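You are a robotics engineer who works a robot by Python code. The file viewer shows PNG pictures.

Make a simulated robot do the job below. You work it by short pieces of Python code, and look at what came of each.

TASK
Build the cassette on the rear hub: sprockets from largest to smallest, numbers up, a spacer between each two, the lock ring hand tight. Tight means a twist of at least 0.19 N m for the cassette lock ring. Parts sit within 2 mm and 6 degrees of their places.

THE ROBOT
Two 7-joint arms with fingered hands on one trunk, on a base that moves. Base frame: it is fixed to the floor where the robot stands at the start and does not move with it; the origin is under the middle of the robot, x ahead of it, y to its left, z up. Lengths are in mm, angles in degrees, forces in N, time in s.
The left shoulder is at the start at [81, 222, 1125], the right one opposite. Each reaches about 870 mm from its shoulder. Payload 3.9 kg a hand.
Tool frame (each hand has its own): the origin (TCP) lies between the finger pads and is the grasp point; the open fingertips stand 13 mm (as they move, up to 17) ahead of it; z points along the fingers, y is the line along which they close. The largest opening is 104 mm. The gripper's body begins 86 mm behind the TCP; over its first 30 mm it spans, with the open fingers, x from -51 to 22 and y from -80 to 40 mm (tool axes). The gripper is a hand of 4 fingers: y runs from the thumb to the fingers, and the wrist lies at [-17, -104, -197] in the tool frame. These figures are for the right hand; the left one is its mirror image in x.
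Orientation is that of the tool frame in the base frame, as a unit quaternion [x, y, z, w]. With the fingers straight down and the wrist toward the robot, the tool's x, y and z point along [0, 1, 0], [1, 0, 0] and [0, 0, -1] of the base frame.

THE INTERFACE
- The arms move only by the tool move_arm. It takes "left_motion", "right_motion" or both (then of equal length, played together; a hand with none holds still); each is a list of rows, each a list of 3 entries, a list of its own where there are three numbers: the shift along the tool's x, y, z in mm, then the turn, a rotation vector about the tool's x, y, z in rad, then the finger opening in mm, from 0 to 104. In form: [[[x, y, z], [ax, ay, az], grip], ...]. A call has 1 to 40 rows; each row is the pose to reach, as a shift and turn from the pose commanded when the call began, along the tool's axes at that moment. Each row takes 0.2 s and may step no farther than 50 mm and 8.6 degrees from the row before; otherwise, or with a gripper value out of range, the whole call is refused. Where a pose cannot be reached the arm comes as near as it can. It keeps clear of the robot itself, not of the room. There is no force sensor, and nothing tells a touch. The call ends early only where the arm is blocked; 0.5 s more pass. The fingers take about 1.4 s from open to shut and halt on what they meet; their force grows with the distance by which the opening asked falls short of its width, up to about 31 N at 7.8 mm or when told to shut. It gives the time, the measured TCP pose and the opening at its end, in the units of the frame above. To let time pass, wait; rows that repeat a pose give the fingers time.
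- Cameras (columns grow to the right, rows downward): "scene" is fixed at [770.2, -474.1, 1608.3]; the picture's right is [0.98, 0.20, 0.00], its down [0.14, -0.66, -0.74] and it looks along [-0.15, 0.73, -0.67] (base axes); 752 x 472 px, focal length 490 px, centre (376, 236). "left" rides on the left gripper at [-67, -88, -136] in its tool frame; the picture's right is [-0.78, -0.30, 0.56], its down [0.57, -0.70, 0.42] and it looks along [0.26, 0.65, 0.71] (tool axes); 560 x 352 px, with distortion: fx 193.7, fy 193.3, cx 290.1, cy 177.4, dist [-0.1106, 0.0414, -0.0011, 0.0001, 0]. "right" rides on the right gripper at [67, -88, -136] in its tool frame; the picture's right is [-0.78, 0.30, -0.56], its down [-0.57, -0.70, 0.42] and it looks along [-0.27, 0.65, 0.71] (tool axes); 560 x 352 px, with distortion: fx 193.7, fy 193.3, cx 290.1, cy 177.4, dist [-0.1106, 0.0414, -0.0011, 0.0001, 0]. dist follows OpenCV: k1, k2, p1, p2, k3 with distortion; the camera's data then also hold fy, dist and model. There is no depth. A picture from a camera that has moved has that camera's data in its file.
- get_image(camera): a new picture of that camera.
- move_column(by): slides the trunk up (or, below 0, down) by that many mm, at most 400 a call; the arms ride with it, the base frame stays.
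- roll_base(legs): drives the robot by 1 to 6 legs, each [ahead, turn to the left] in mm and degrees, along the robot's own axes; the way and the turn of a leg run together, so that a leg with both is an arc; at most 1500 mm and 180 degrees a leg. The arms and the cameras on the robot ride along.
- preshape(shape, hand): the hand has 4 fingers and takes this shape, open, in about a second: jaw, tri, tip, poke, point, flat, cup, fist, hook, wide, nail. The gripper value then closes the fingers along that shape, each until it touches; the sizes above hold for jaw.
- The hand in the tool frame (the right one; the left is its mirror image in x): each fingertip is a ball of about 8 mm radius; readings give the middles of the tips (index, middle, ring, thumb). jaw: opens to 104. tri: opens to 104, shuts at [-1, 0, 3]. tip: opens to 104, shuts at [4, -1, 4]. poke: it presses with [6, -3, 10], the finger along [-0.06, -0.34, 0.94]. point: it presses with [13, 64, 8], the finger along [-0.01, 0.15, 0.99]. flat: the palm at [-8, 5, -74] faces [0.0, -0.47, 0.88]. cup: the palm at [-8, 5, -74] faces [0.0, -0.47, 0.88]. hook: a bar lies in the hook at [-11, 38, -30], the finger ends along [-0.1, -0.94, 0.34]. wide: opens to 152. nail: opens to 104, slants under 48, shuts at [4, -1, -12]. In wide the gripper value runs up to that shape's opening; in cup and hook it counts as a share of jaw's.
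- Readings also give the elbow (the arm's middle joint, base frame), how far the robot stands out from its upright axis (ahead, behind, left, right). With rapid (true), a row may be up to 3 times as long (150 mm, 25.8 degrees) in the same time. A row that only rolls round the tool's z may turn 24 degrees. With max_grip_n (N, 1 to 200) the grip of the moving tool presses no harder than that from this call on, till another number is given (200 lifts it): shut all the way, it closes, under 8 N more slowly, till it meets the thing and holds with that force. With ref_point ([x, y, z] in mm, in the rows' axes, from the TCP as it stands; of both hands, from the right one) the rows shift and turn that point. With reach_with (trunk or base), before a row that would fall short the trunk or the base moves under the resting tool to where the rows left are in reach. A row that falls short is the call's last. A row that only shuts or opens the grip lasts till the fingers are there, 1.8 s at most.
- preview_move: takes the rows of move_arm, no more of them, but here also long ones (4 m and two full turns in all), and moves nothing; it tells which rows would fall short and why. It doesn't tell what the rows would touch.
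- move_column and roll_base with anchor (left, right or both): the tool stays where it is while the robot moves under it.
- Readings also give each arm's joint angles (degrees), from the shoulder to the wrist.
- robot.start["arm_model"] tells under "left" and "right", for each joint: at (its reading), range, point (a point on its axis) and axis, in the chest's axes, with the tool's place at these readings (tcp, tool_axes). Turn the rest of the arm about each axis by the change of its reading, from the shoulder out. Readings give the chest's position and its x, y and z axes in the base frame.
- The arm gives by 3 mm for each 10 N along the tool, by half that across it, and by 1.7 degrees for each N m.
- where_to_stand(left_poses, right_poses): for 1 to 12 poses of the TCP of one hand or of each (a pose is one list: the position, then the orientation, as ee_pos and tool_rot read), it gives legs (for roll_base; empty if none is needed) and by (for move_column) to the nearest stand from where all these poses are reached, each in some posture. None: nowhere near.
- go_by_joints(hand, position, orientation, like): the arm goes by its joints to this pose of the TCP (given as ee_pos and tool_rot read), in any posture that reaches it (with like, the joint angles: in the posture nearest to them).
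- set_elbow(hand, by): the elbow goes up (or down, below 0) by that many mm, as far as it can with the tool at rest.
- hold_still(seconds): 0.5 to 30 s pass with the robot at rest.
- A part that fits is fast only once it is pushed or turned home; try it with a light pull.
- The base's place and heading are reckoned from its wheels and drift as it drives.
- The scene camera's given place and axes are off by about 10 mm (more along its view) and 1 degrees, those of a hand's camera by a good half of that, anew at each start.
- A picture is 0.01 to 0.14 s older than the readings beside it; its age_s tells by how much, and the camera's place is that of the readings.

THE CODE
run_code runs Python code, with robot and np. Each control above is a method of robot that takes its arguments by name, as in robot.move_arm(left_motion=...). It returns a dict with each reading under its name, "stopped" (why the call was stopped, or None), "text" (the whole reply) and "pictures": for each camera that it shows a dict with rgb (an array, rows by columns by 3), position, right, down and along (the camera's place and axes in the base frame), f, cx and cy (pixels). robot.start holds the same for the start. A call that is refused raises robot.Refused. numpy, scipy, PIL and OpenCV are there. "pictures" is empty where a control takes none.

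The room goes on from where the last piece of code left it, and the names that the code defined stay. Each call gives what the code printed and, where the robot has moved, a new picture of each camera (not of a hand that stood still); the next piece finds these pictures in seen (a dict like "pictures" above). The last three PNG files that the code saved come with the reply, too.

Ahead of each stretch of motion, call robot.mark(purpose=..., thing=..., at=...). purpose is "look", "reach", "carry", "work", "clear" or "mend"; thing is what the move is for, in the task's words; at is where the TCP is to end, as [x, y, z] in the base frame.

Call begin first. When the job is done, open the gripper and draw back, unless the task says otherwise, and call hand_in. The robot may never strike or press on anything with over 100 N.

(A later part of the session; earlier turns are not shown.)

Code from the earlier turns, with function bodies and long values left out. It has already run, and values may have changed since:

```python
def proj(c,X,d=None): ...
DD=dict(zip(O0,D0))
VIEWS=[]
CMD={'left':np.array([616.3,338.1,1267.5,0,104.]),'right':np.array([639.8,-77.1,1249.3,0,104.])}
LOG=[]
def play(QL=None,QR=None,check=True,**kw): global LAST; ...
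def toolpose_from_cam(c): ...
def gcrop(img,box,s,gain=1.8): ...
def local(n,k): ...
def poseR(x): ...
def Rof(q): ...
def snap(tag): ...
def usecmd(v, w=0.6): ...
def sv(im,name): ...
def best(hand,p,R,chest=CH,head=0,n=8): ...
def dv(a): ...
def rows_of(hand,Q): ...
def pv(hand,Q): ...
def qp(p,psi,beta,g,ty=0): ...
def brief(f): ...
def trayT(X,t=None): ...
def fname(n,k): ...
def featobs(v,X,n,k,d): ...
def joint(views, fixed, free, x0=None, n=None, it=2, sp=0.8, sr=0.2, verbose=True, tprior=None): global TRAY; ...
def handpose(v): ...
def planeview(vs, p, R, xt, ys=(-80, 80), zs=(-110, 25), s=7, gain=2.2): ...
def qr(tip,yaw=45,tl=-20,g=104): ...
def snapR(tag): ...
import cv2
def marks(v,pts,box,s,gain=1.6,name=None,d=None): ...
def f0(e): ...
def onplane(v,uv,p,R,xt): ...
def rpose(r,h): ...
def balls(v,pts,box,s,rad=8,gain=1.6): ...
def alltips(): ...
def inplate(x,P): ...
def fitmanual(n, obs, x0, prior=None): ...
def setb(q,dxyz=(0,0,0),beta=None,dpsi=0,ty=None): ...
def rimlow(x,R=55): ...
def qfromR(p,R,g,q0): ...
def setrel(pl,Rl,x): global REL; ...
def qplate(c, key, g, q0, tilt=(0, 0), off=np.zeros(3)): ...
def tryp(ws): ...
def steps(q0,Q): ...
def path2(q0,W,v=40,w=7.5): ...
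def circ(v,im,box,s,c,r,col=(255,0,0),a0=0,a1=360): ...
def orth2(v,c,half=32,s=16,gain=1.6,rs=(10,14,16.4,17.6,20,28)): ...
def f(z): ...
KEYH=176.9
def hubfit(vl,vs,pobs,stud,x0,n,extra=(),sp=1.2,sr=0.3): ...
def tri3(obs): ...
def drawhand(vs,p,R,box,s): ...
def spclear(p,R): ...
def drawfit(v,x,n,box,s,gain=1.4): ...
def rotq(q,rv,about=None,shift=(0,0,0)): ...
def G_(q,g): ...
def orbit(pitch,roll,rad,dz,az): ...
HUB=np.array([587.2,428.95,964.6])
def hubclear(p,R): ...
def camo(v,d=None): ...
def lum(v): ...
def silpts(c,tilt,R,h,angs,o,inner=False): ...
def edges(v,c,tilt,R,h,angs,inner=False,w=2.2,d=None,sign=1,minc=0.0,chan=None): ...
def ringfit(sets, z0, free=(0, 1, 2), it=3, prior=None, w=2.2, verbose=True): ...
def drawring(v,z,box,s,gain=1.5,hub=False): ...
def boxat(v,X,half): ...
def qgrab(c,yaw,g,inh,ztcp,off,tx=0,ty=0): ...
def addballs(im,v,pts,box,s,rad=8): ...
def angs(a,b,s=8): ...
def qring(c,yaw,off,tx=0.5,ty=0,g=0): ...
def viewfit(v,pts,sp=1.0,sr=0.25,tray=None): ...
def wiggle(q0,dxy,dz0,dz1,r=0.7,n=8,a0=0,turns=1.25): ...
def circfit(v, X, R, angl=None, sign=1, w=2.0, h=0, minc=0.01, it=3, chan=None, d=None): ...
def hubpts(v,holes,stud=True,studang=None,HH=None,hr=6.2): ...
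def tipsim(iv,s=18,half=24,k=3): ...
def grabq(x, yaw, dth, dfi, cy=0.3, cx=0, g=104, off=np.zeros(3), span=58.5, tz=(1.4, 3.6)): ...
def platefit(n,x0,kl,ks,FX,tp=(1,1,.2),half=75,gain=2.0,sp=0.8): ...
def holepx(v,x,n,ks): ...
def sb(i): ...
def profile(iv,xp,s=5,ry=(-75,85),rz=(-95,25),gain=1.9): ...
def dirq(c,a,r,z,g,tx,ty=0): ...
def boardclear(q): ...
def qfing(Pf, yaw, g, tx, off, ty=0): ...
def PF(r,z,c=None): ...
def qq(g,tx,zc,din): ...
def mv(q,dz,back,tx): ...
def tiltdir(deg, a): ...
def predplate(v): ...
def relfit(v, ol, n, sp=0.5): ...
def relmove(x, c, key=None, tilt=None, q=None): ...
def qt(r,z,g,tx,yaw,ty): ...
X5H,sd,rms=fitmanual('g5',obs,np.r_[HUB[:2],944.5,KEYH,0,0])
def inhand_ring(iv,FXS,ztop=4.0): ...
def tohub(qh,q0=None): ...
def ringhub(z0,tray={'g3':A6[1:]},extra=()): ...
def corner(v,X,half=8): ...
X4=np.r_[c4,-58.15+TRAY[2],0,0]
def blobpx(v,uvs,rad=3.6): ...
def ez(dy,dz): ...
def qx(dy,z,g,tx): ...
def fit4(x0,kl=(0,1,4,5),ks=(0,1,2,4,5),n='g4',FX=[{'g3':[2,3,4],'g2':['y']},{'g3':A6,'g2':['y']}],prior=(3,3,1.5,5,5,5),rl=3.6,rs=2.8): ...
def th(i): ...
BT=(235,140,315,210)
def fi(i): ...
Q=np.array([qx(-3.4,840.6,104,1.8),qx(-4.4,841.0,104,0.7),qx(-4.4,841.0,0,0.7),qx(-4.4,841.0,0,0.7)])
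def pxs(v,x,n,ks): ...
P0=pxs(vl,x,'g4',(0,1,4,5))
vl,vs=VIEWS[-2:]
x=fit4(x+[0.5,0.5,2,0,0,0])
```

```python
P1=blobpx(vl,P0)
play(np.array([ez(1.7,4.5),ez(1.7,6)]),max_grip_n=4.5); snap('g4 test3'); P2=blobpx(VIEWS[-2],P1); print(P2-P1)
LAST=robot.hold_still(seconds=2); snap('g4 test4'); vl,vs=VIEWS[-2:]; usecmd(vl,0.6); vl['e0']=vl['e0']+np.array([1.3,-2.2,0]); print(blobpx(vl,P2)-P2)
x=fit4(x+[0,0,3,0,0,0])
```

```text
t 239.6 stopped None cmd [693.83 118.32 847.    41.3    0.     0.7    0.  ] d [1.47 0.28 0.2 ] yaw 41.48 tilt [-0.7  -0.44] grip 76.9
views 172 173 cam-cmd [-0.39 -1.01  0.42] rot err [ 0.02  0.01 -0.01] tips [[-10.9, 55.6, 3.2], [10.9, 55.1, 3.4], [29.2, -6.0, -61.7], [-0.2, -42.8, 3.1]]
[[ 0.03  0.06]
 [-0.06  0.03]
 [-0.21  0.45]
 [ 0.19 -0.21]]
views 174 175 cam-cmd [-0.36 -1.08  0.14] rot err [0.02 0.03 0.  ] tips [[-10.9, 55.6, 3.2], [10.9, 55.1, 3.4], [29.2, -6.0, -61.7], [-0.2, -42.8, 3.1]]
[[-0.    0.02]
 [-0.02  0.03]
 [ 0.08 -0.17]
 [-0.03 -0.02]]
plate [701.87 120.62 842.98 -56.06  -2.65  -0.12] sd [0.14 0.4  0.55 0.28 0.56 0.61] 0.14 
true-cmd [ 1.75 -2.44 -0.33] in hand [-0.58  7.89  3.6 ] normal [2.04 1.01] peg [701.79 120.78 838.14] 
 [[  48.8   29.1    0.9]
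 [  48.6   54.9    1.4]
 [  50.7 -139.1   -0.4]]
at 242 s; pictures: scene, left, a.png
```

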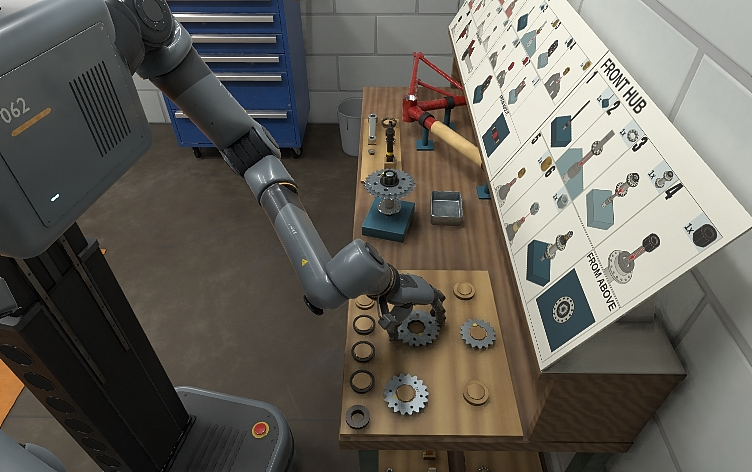

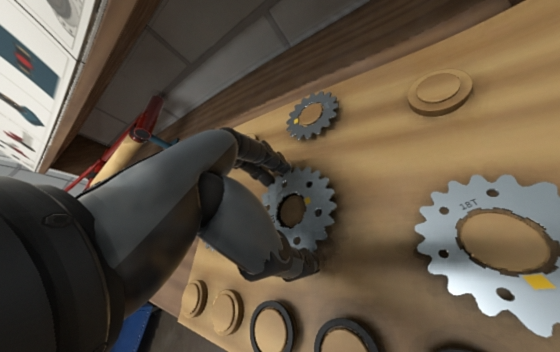

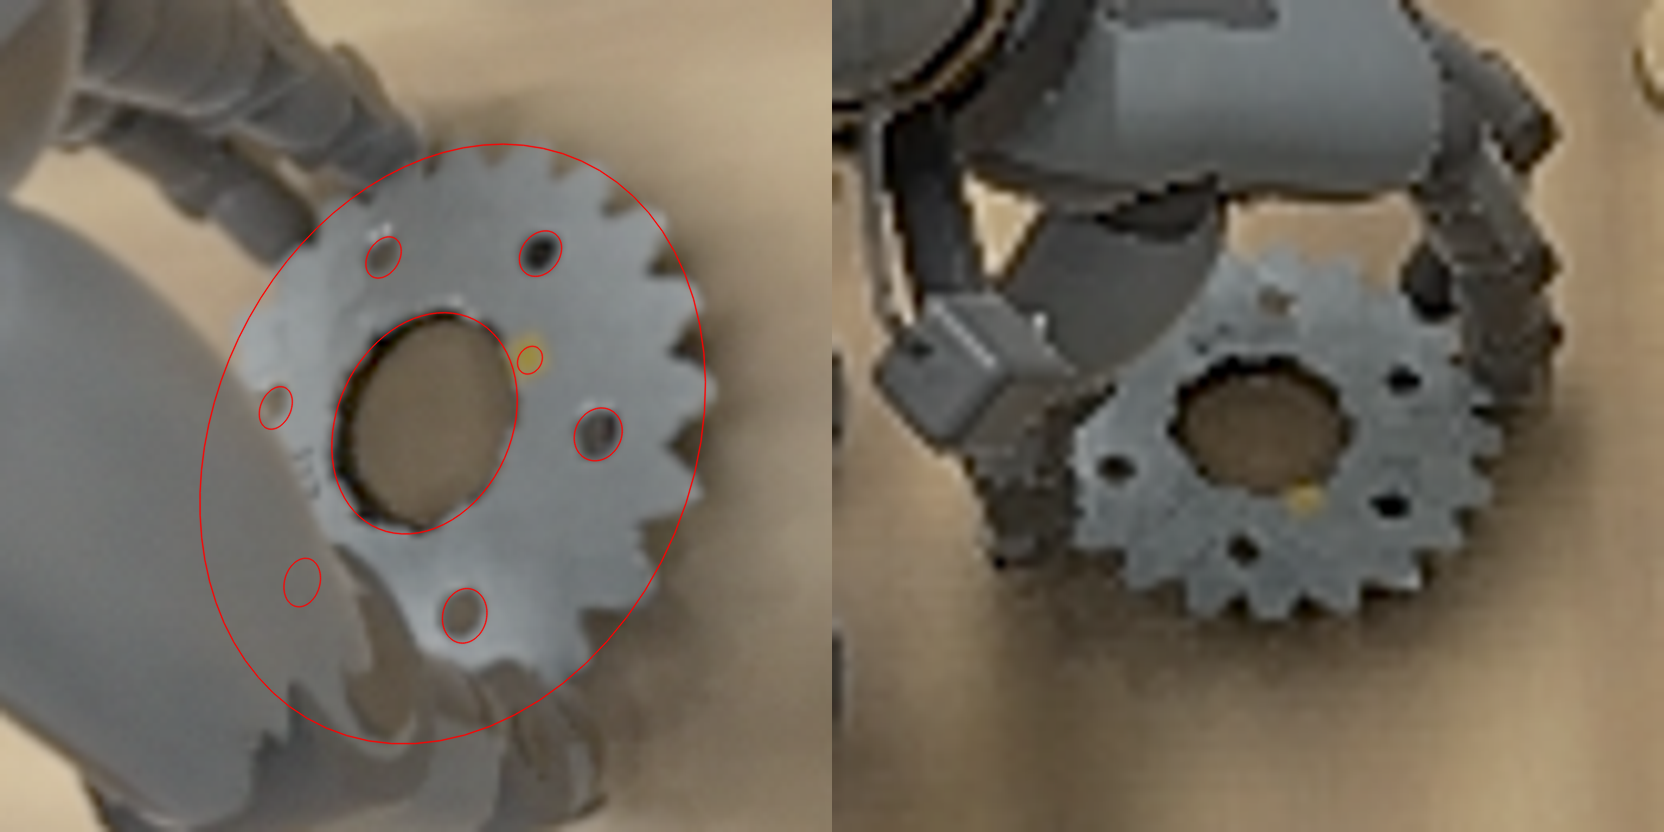

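```python
pl,Rl=handpose(vl); xx=x.copy(); xx[4:6]=[-2.0,0]; setrel(pl,Rl,xx); print(REL[0])
q0=CMD['left']
qh=qplate([HUB[0],HUB[1],970.5],KEYH,0,np.r_[0,0,0,-85,0,0,0],off=np.array([0.6,1.2,1.2])); print(qh)
def tohub2(qh,v=28,w=6):
    q0=CMD['left']; D=qh-q0
    a=q0+D*0.04; a[2]=q0[2]+28; b=q0+D*0.4; b[2]=950; c=q0+D*0.75; c[2]=992; d=q0+D*0.97; d[2]=qh[2]+15
    return path2(q0,[a,b,c,d,qh],v=v,w=w)
Q=tohub2(qh); print(len(Q),tryp(np.vstack([Q,setb(qh,(0,0,-14))])),min(boardclear(q) for q in Q),min(spclear(q[:3],Rof(q)) for q in Q)); print(np.round(Q[::2,:4]))
```

```text
[-0.58  7.89  3.6 ]
[586.5  435.7  972.82 -85.75   0.    -0.68   1.47]
24 every row is in reach 101 136.14753826485597
[[692. 123. 859.  39.]
 [684. 148. 893.  29.]
 [674. 177. 916.  18.]
 [664. 205. 932.   6.]
 [655. 234. 945.  -5.]
 [645. 263. 959. -17.]
 [635. 291. 973. -28.]
 [626. 320. 985. -39.]
 [616. 349. 992. -51.]
 [606. 377. 992. -62.]
 [597. 406. 990. -74.]
 [588. 431. 983. -84.]]
at 242 s; pictures: scene
```

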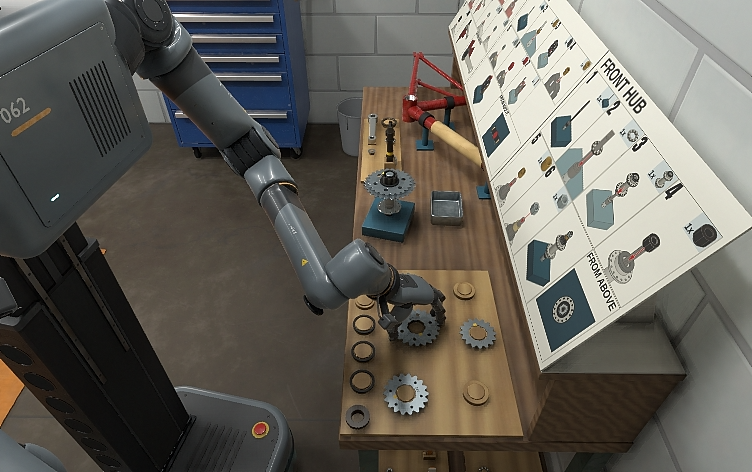

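```python
play(Q,max_grip_n=4.5); snap('g4 hub hover'); vl,vs=VIEWS[-2:]; usecmd(vl,0.6); print(LAST['left_joint angles'],LAST['left_elbow'])
x=predplate(vl); print(x)
B4=(243,158,353,268); bs=boxat(vs,HUB,32)
sv(np.hstack([drawfit(vl,x,'g4',B4,8,1.6),drawfit(vs,x,'g4',bs,13.75,1.4)]),'a.png')
sv(np.hstack([np.array(gcrop(vl['c']['rgb'],B4,8,1.6)),np.array(gcrop(vs['c']['rgb'],bs,13.75,1.4))]),'b.png')
```

```text
t 247.0 stopped None cmd [586.5  435.7  972.82 -85.75   0.    -0.68   1.47] d [-0.4  -0.1  -1.22] yaw -85.77 tilt [ 1.62 -0.51] grip 76.9
views 176 177 cam-cmd [-0.4   0.22  0.37] rot err [0.2  0.07 0.02] tips [[-10.9, 55.6, 3.2], [10.9, 55.1, 3.4], [29.2, -6.0, -61.7], [-0.2, -42.8, 3.1]]
[12.3, 84.0, -27.6, 90.9, 123.3, -69.3, -91.7] [265.6, 505.0, 1302.1]
[585.72 427.61 968.74 176.88   0.2   -0.05]
at 247 s; pictures: scene, left, a.png, b.png
```

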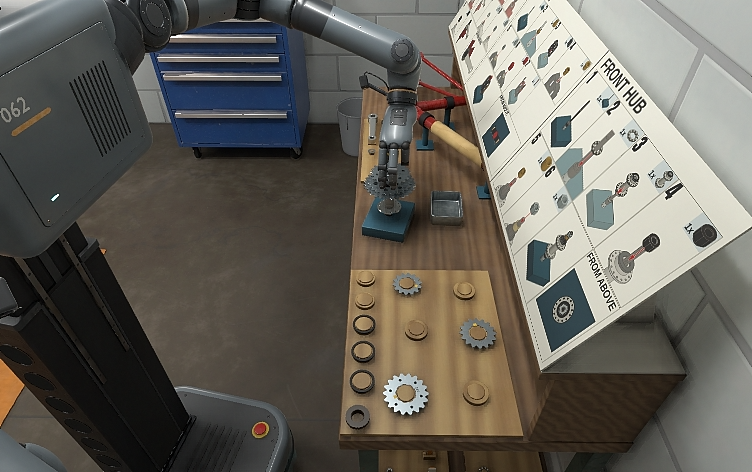

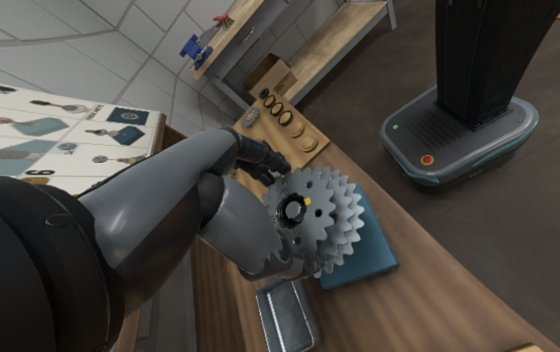

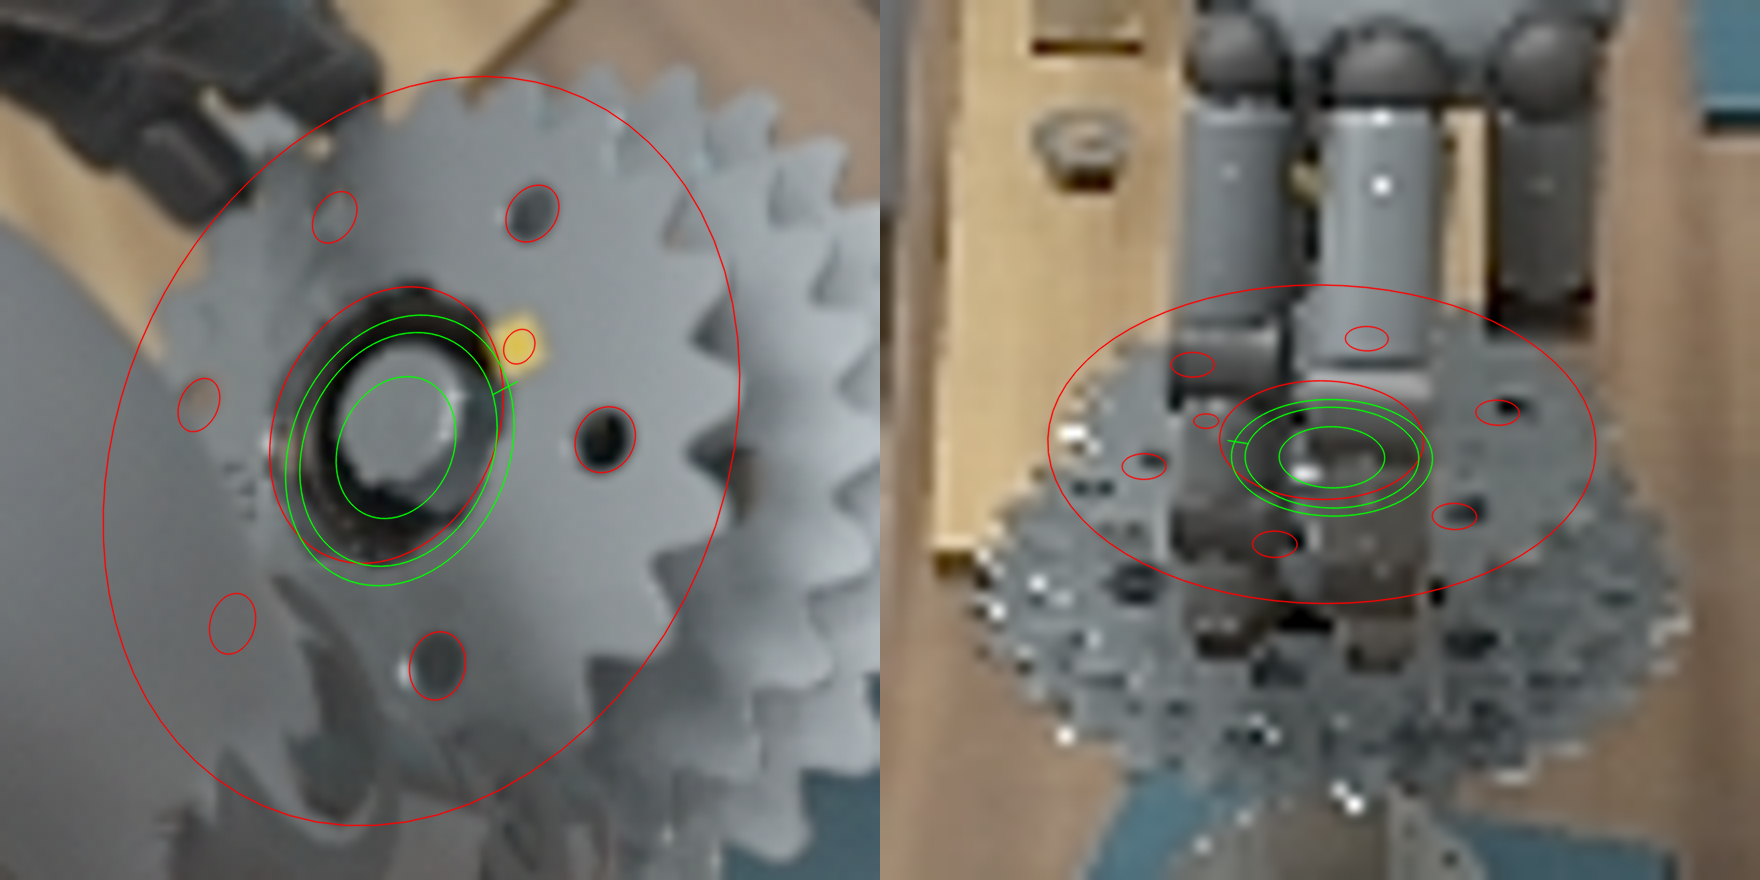

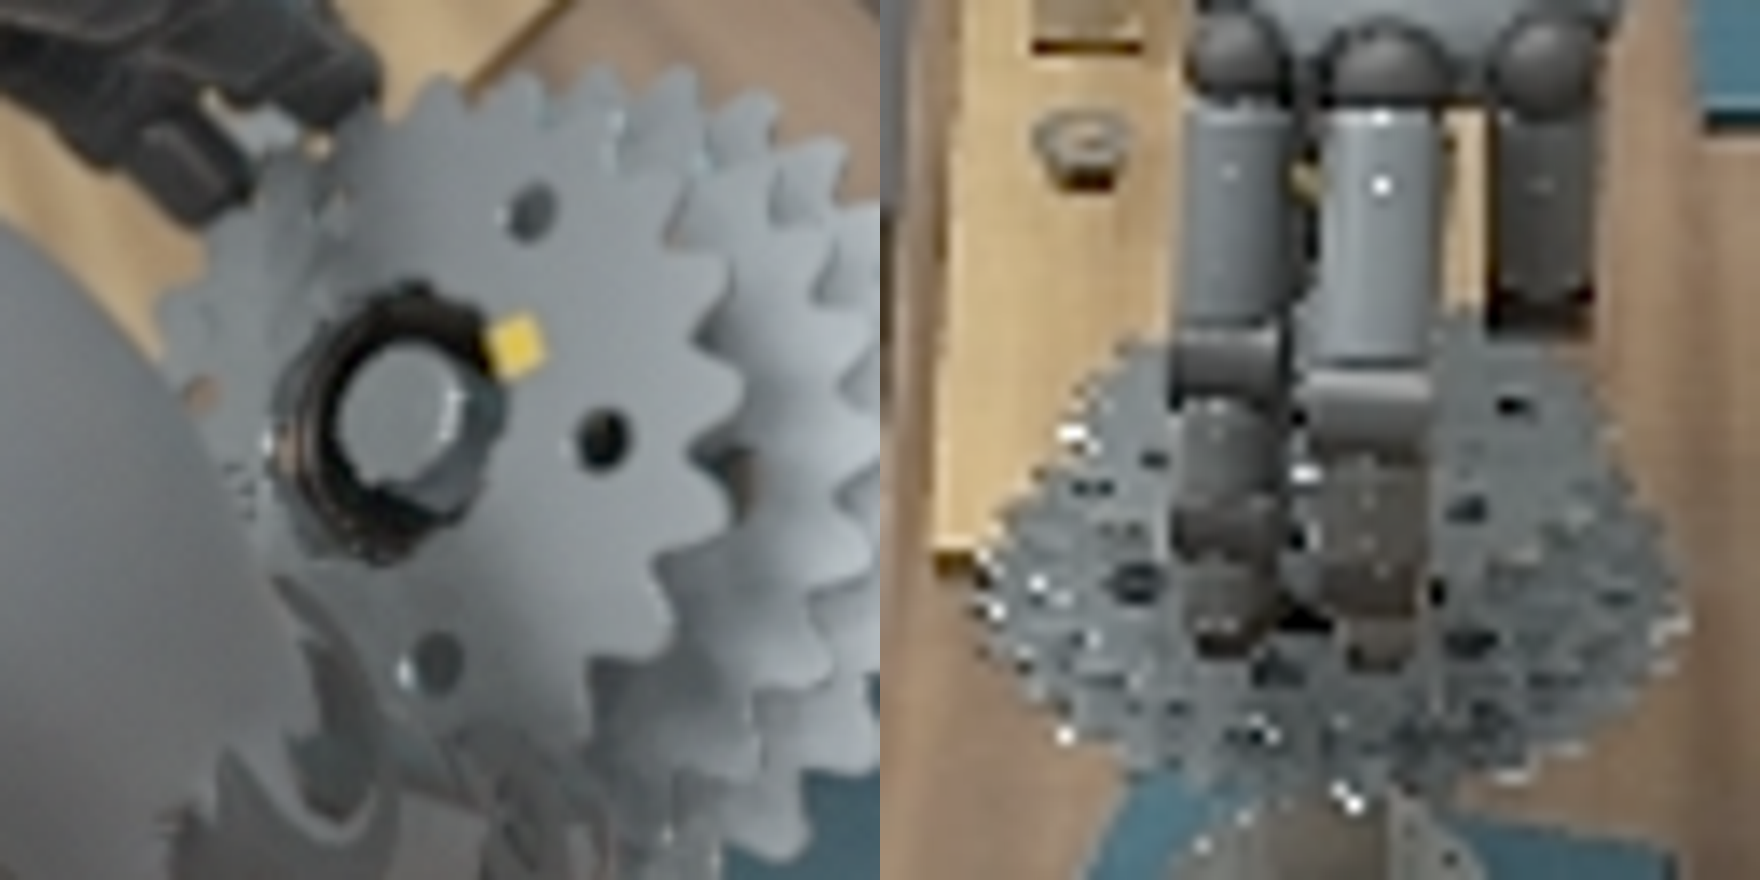

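```python
def cuv(p,box,s): return np.array([box[0]+p[0]/s-0.5,box[1]+p[1]/s-0.5])
Pl=blobpx(vl,[cuv(p,B4,8) for p in [(532,212),(604,438),(437,663)]],3.6)
Ps=blobpx(vs,[cuv((p[0]-880,p[1]),bs,13.75) for p in [(1155,461),(1466,511),(1513,406)]],2.5)
print(Pl,Ps, cuv((398,412),B4,8))
sv(np.hstack([np.array(gcrop(vl['c']['rgb'],B4,8,1.8)),np.array(gcrop(vs['c']['rgb'],bs,13.75,1.4))]),'a.png')
```

```text
[[308.8  184.53]
 [318.11 212.84]
 [297.51 240.34]] [[378.48 174.14]
 [399.3  177.77]
 [402.69 170.37]] [292.25 209.  ]
at 247 s; pictures: a.png
```

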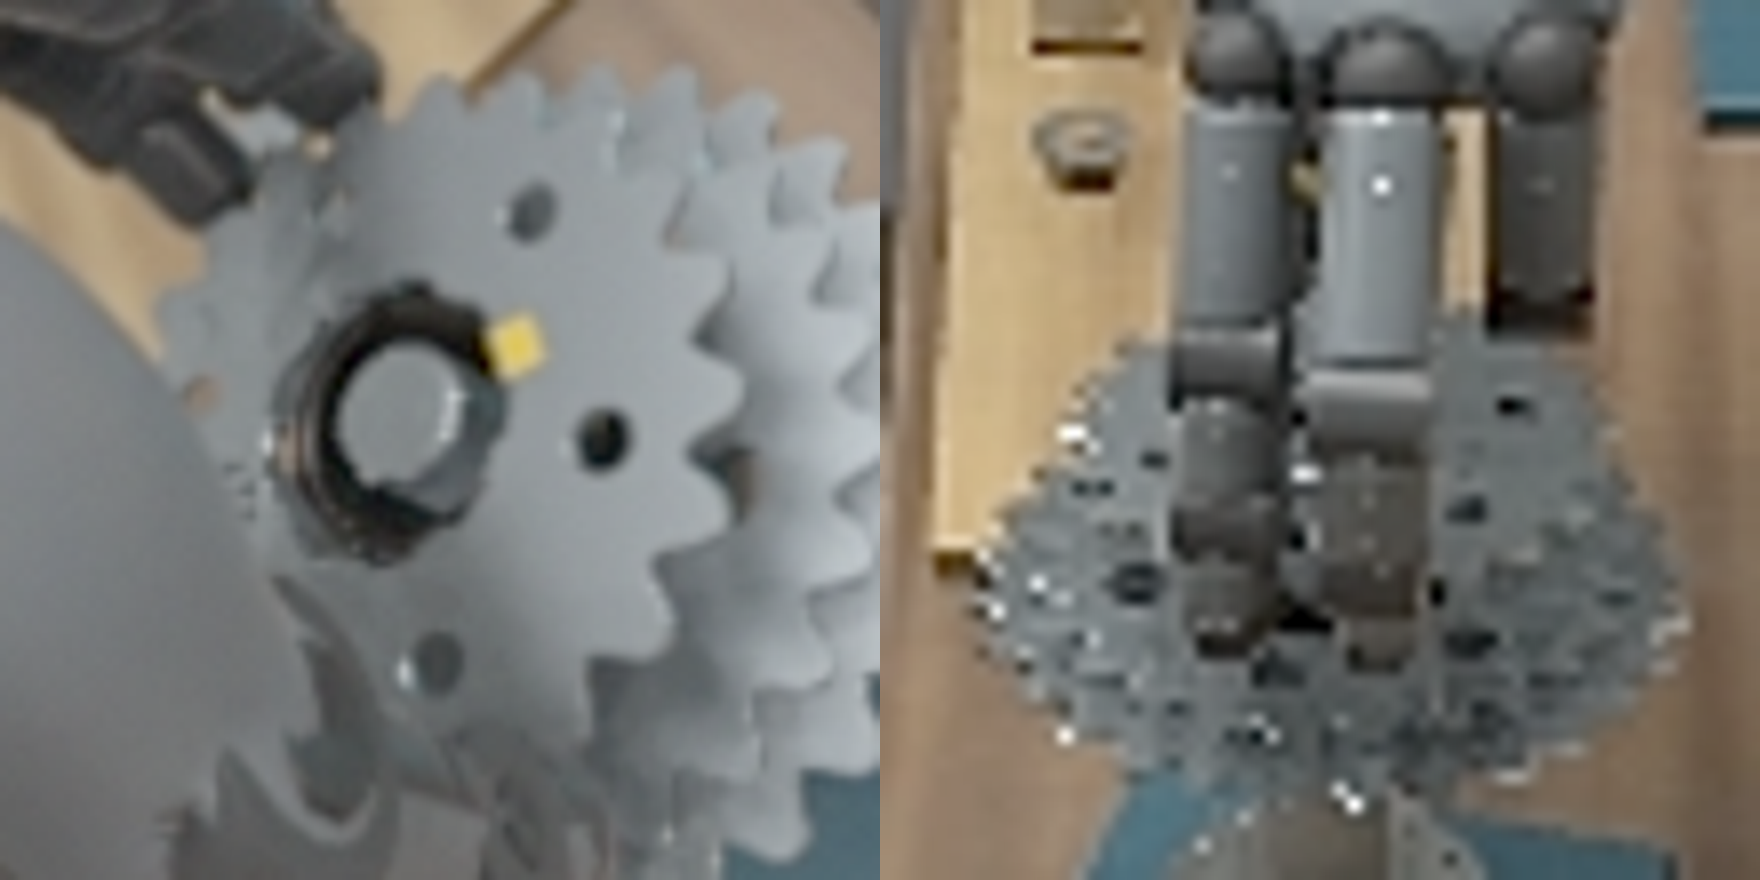

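```python
vl.pop('d',None)
st0=cuv((398,412),B4,8)
viewfit(vl,[(HUB,st0,.15)],sp=1.5,sr=.3)
uv,zc,n=circfit(vl,HUB,8.5,sign=-1,w=1.6); print(uv,zc,n)
vl.pop('d',None)
x0=predplate(vl)
pobs=[(vl,k,u) for k,u in zip((0,5,4),Pl)]+[(vs,k,u) for k,u in zip((0,2,3),Ps)]
x=hubfit(vl,vs,pobs,uv,x0,'g4',sp=1.6)
pl,Rl=handpose(vl); print('true-cmd',pl-CMD['left'][:3],'pred',predplate(vl),'in hand',Rl.T@(x[:3]-pl))
sv(np.hstack([drawfit(vl,x,'g4',B4,8,1.8),drawfit(vs,x,'g4',bs,13.75,1.4)]),'a.png')
```

```text
view err [-0.35  3.04 -0.33 -0.27 -0.04  0.01] res [-0.   0.1]
[292.37 209.18] [587.12 429.17   8.32] 24
plate [588.54 430.28 967.34 176.98  -1.34  -0.89] sd [0.23 0.34 0.28 0.5  1.09 0.85] 
 view err [-0.68  2.69 -1.58 -0.28 -0.01 -0.02] res [-0.5  0.  -0.1 -0.2 -0.3  1.  -5.2  1.1  1.8 -0.3  0.5  0.4  0.5 -0.4 -0.4  1.7 -1.  -0.9 -0.  -0.1]
true-cmd [ 0.95  3.4  -0.37] pred [587.58 431.18 968.88 177.06   0.41  -0.11] in hand [0.26 8.85 5.17]
at 247 s; pictures: a.png
```

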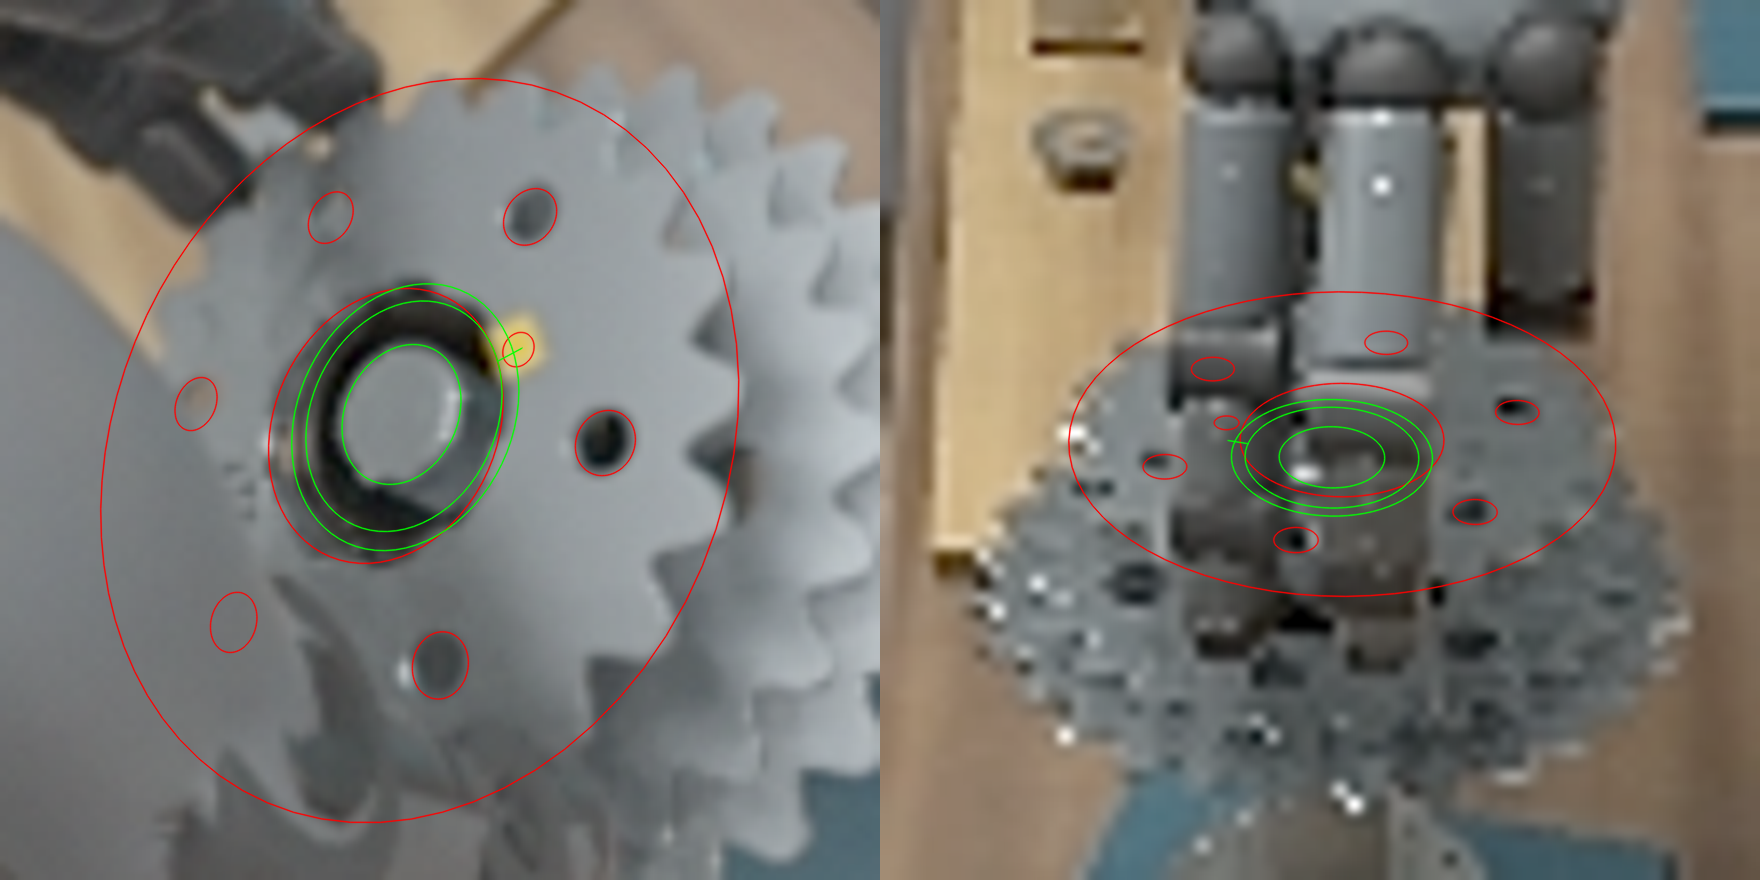

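```python
Ps=[cuv((p[0]-880,p[1]),bs,13.75) for p in [(1155,462),(1466,511),(1513,407)]]
vl.pop('d',None)
pobs=[(vl,k,u) for k,u in zip((0,5,4),Pl)]+[(vs,k,u) for k,u in zip((0,2,3),Ps)]
x=hubfit(vl,vs,pobs,uv,x0,'g4',sp=1.6)
pl,Rl=handpose(vl); print('true-cmd',pl-CMD['left'][:3],'pred',predplate(vl),'in hand',Rl.T@(x[:3]-pl))
# hand picture only, plate fixed in hand
vl.pop('d',None); viewfit(vl,[(HUB,uv,.15)],sp=1.6,sr=.3); print(predplate(vl))
xr=relfit(vl,list(zip((0,5,4),Pl)),'g4')
print([np.round(proj(vl['c'],predplate(vl)[:3]+poseR(predplate(vl))@local('g4',k),vl['d'])[0]-u,2) for k,u in zip((0,5,4),Pl)])
# how g5 holes look from both cameras (known pose)
print(X5H)
sv(np.hstack([drawfit(vl,X5H,'g5',boxat(vl,HUB,88),5,1.8),drawfit(vs,X5H,'g5',bs,13.75,1.4)]),'a.png')
```

```text
plate [587.74 430.53 967.86 176.5   -0.97  -0.45] sd [0.23 0.34 0.28 0.5  1.09 0.85] 
 view err [-0.41  2.22 -2.51 -0.33 -0.04  0.09] res [ 0.8 -0.5  0.1 -0.4 -0.3  0.3  1.3 -0.4  0.8 -0.5 -0.1  0.7 -0.4  0.5 -0.3  1.4 -1.6 -1.1 -0.1  0.3]
true-cmd [0.37 3.8  0.37] pred [587.   431.58 969.6  177.03   0.47  -0.21] in hand [0.02 8.99 5.37]
view err [-0.44  2.98 -0.34 -0.24 -0.05  0.01] res [-0.   0.1]
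[588.01 430.53 967.87 177.04   0.37  -0.15]
plate [588.6  430.02 967.35 177.21  -1.34  -2.19] sd [0.19 0.24 0.37 0.39 0.81 1.09] res [-0.1 -0.8  1.4 -1.  -1.2  1.7  1.  -0.9 -1.4]
[array([ 0.16, -0.4 ]), array([-0.06, -0.45]), array([-0.42,  0.31])]
[586.57 428.89 945.12 177.3    0.72  -0.11]
at 247 s; pictures: a.png
```

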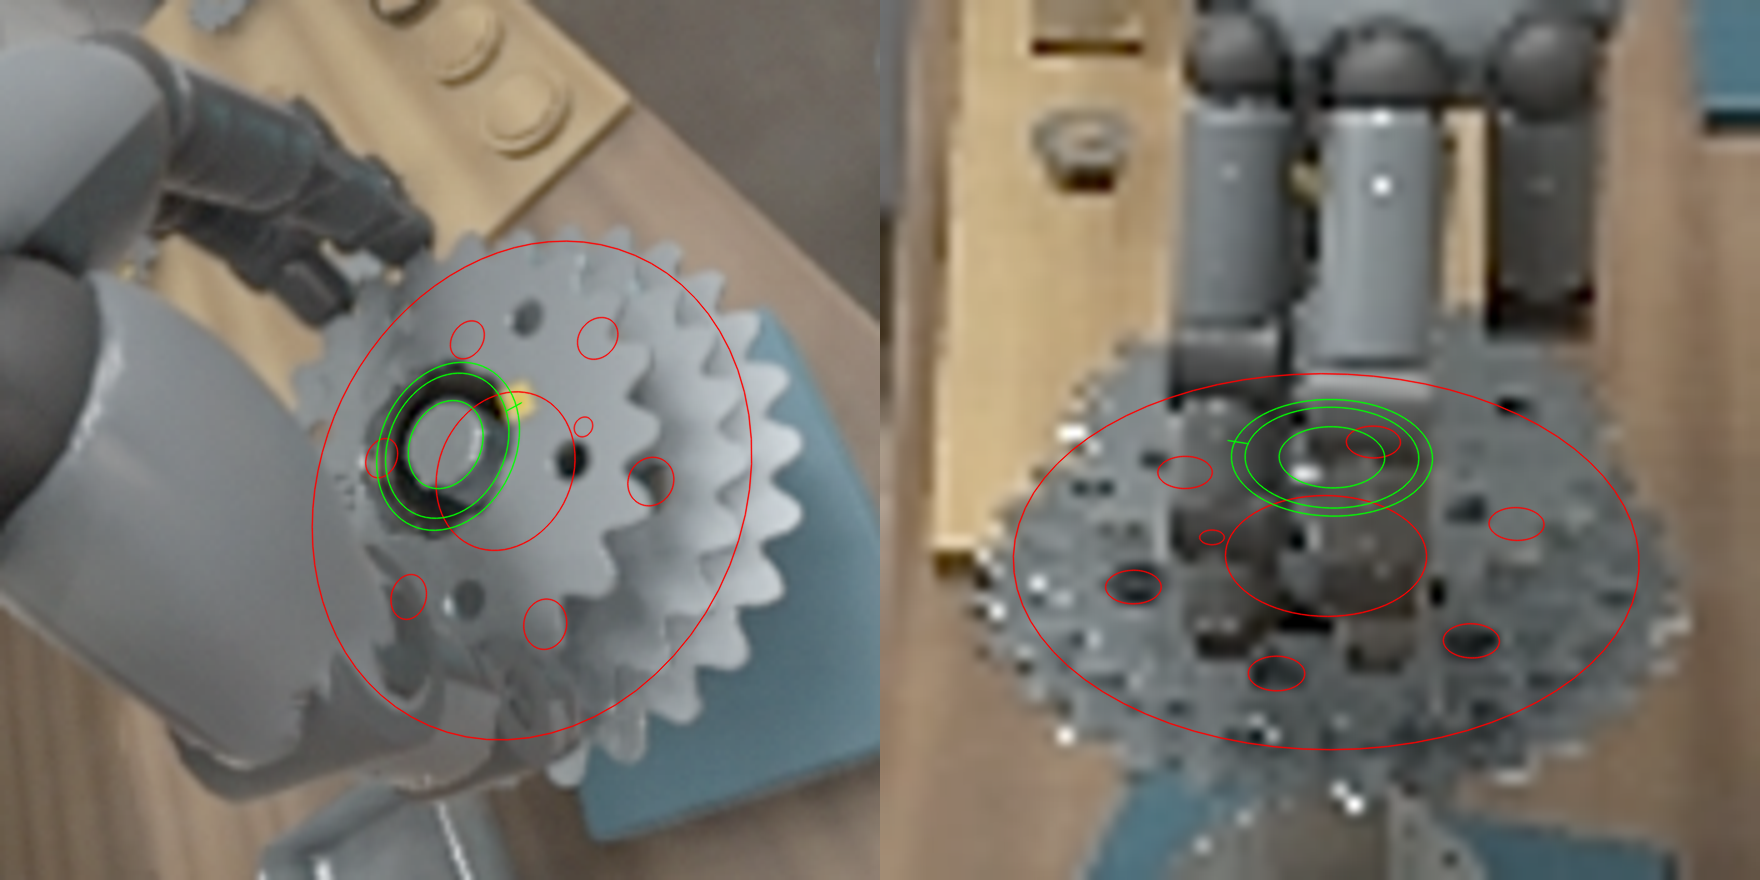

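```python
off=np.array([0.6,3.3,0.0])
x=np.array([588.1,430.4,967.7,177.0,-0.3,-0.4])
q1=relmove(x,np.r_[587.1,428.95,967.7],KEYH,(0,0)); print(q1-CMD['left'])
robot.mark(purpose='carry',thing='third sprocket',at=[float(q1[0]),float(q1[1]),960.0])
Q=wiggle(q1,(0,0),-1.6,-4.2,r=.5,n=6,turns=1.1)
play(Q,max_grip_n=4.5)
snap('g4 on'); vl,vs=VIEWS[-2:]; usecmd(vl,.6)
sv(np.hstack([np.array(gcrop(vl['c']['rgb'],B4,8,1.8)),np.array(gcrop(vs['c']['rgb'],bs,13.75,1.4))]),'a.png')
print(blobpx(vl,Pl)-Pl)
```

```text
[-0.95 -1.48  0.05 -0.1   0.    0.33 -0.38]
t 248.9 stopped None cmd [585.55 434.22 968.68 -85.86   0.    -0.35   1.1 ] d [0.55 0.38 1.12] yaw -85.65 tilt [ 1.05 -0.53] grip 76.5
views 178 179 cam-cmd [-0.06  0.73  0.57] rot err [-0.26 -0.01 -0.1 ] tips [[-10.9, 55.6, 3.2], [10.9, 55.1, 3.4], [29.2, -6.0, -61.7], [1.7, -43.7, 3.2]]
[[ 0.11  0.5 ]
 [-0.67  0.68]
 [-0.78 -0.8 ]]
at 249 s; pictures: scene, left, a.png
```

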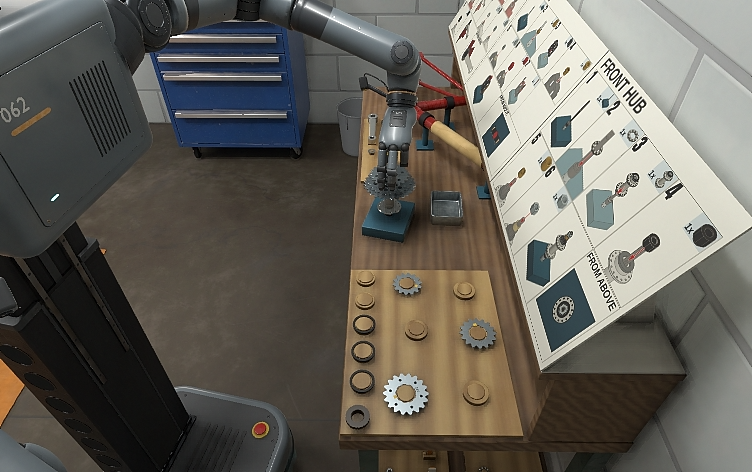

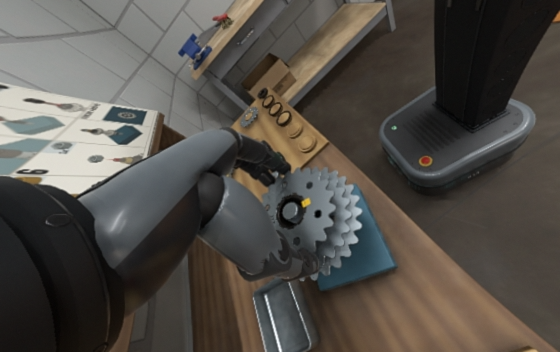

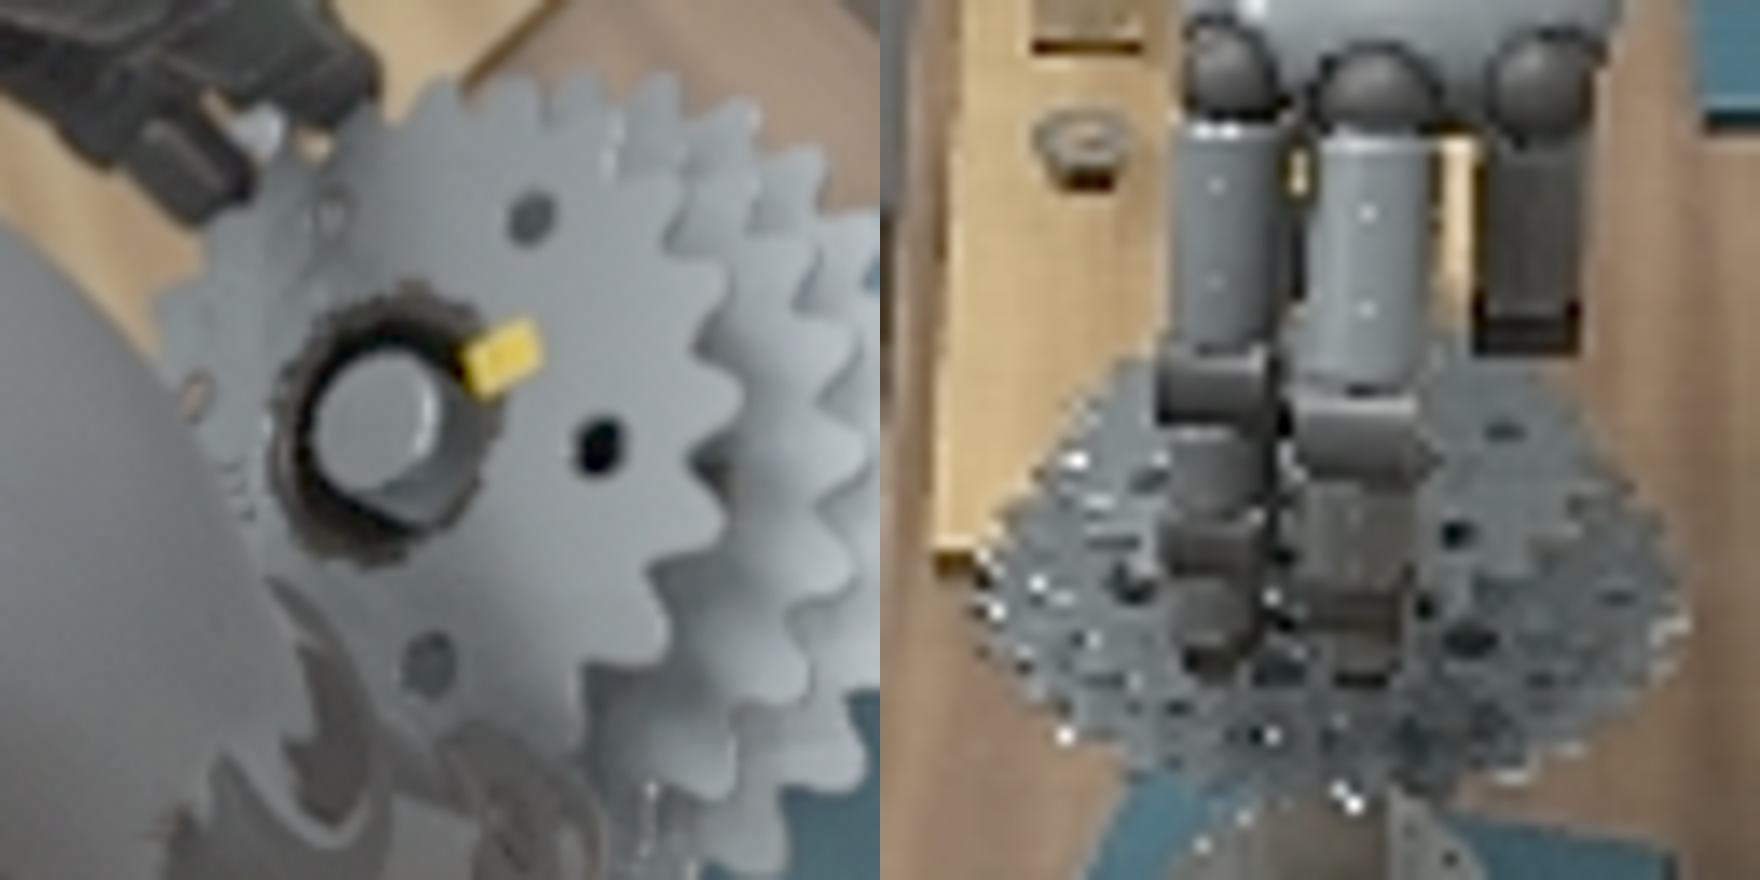

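```python
Pl2=blobpx(vl,Pl)
vl.pop('d',None); viewfit(vl,[(HUB,cuv((376,420),B4,8),.15)],sp=1.6,sr=.3)
uv,zc,n=circfit(vl,HUB,8.5,sign=-1,w=1.6); print(uv,zc,n)
Ps=[cuv((p[0]-880,p[1]),bs,13.75) for p in [(1147,478),(1457,533),(1504,431)]]
vl.pop('d',None)
pobs=[(vl,k,u) for k,u in zip((0,5,4),Pl2)]+[(vs,k,u) for k,u in zip((0,2,3),Ps)]
x=hubfit(vl,vs,pobs,uv,x,'g4',sp=1.6)
pl,Rl=handpose(vl); print('true-cmd',pl-CMD['left'][:3],'pred',predplate(vl),'in hand',Rl.T@(x[:3]-pl))
b2=boxat(vl,HUB,25)
sv(np.hstack([np.array(gcrop(vl['c']['rgb'],b2,17,2.2)),drawfit(vl,x,'g4',b2,17,2.2)]),'a.png')
```

```text
view err [-0.21  2.7  -0.34 -0.22 -0.02  0.  ] res [-0.   0.1]
[289.44 210.18] [587.31 429.07   8.2 ] 24
plate [586.56 428.68 964.6  175.19  -2.13  -0.89] sd [0.23 0.34 0.28 0.5  1.13 0.84] 
 view err [-0.26  1.46 -4.97 -0.28  0.01  0.  ] res [ 0.3 -0.8  0.4 -0.9 -0.7  1.6  0.6  0.7 -0.3 -0.6 -0.   0.9  0.   0.1 -0.2  0.9 -3.1 -0.9  0.   0. ]
true-cmd [-0.9   4.95  2.75] pred [584.75 431.24 967.86 177.05   0.26   0.33] in hand [ 0.96 10.56  6.92]
at 249 s; pictures: a.png
```

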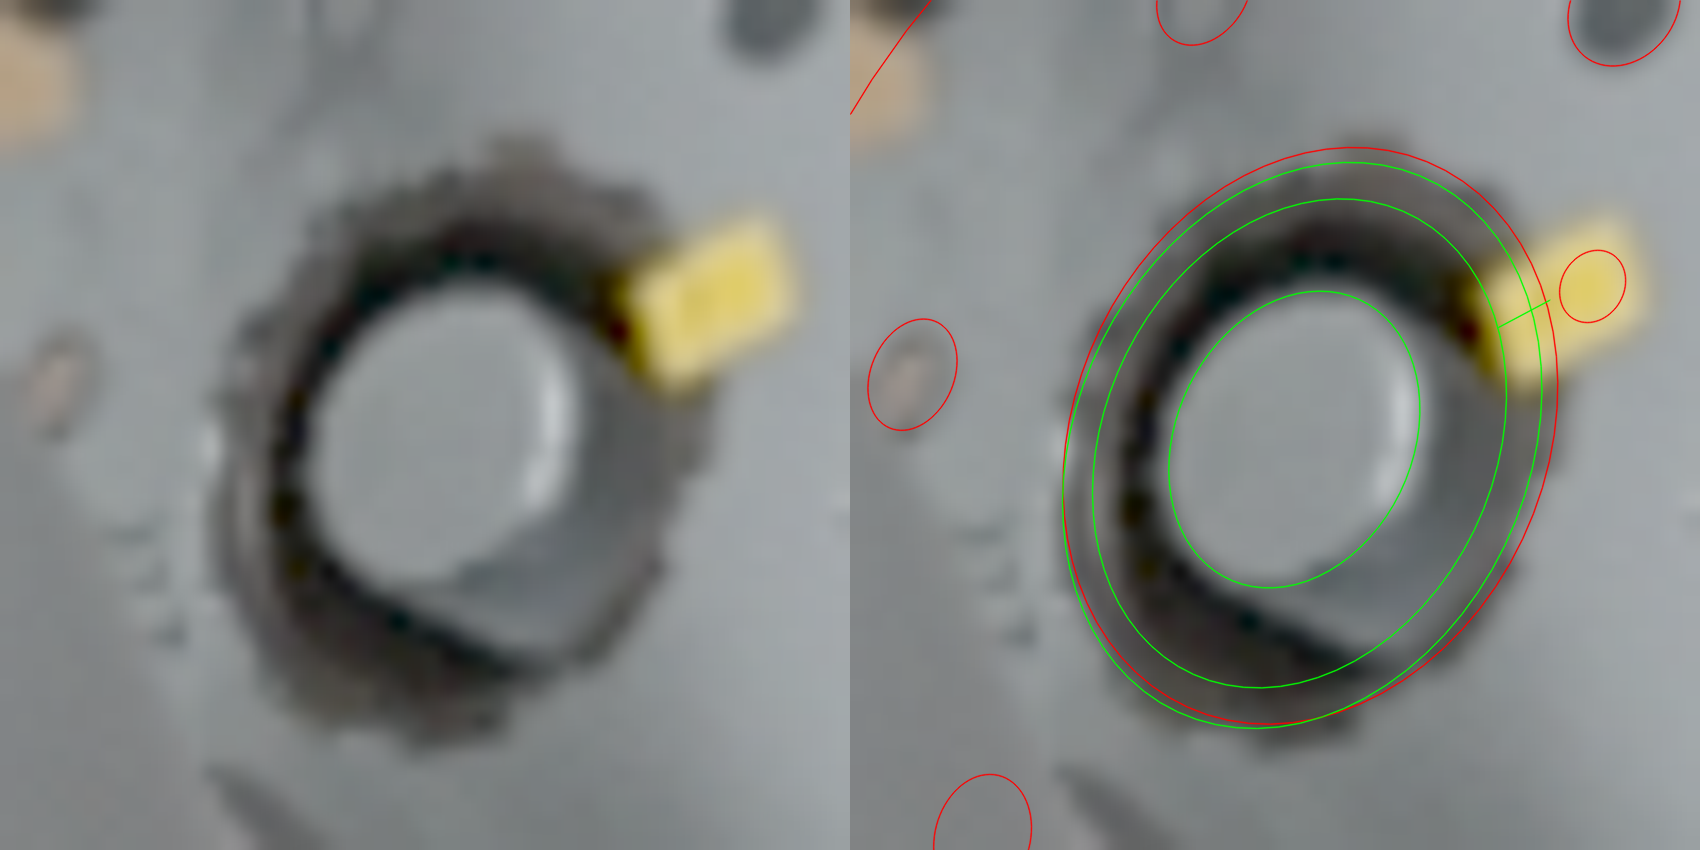

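```python
print([ (np.round(np.array(l[1]['left_ee_pos'])-l[0][:3],1)) for l in LOG[-3:]])
Q=wiggle(CMD['left'],(0.2,0.2),-0.5,-2.4,r=.35,n=4,turns=1.0)[1:]
play(Q,max_grip_n=4.5)
snap('g4 on2'); vl,vs=VIEWS[-2:]; usecmd(vl,.6)
sv(np.hstack([np.array(gcrop(vl['c']['rgb'],B4,8,1.8)),np.array(gcrop(vs['c']['rgb'],bs,13.75,1.4))]),'a.png')
print(blobpx(vl,Pl)-Pl)
```

```text
[array([1.5, 0.3, 0.2]), array([-0.4, -0.1, -1.2]), array([0.5, 0.4, 1.1])]
t 250.4 stopped None cmd [585.75 434.42 966.28 -85.86   0.    -0.35   1.1 ] d [ 0.35 -0.72  0.12] yaw -85.76 tilt [ 1.05 -0.53] grip 60.3
views 180 181 cam-cmd [-0.47  0.83  1.78] rot err [-0.26  0.08 -0.1 ] tips [[-11.5, 43.4, 3.7], [10.9, 41.9, 4.9], [30.3, -7.3, -53.4], [0.1, -30.6, 2.4]]
[[-5.82 -1.7 ]
 [-6.95  0.23]
 [-0.49  1.93]]
at 251 s; pictures: scene, left, a.png
```

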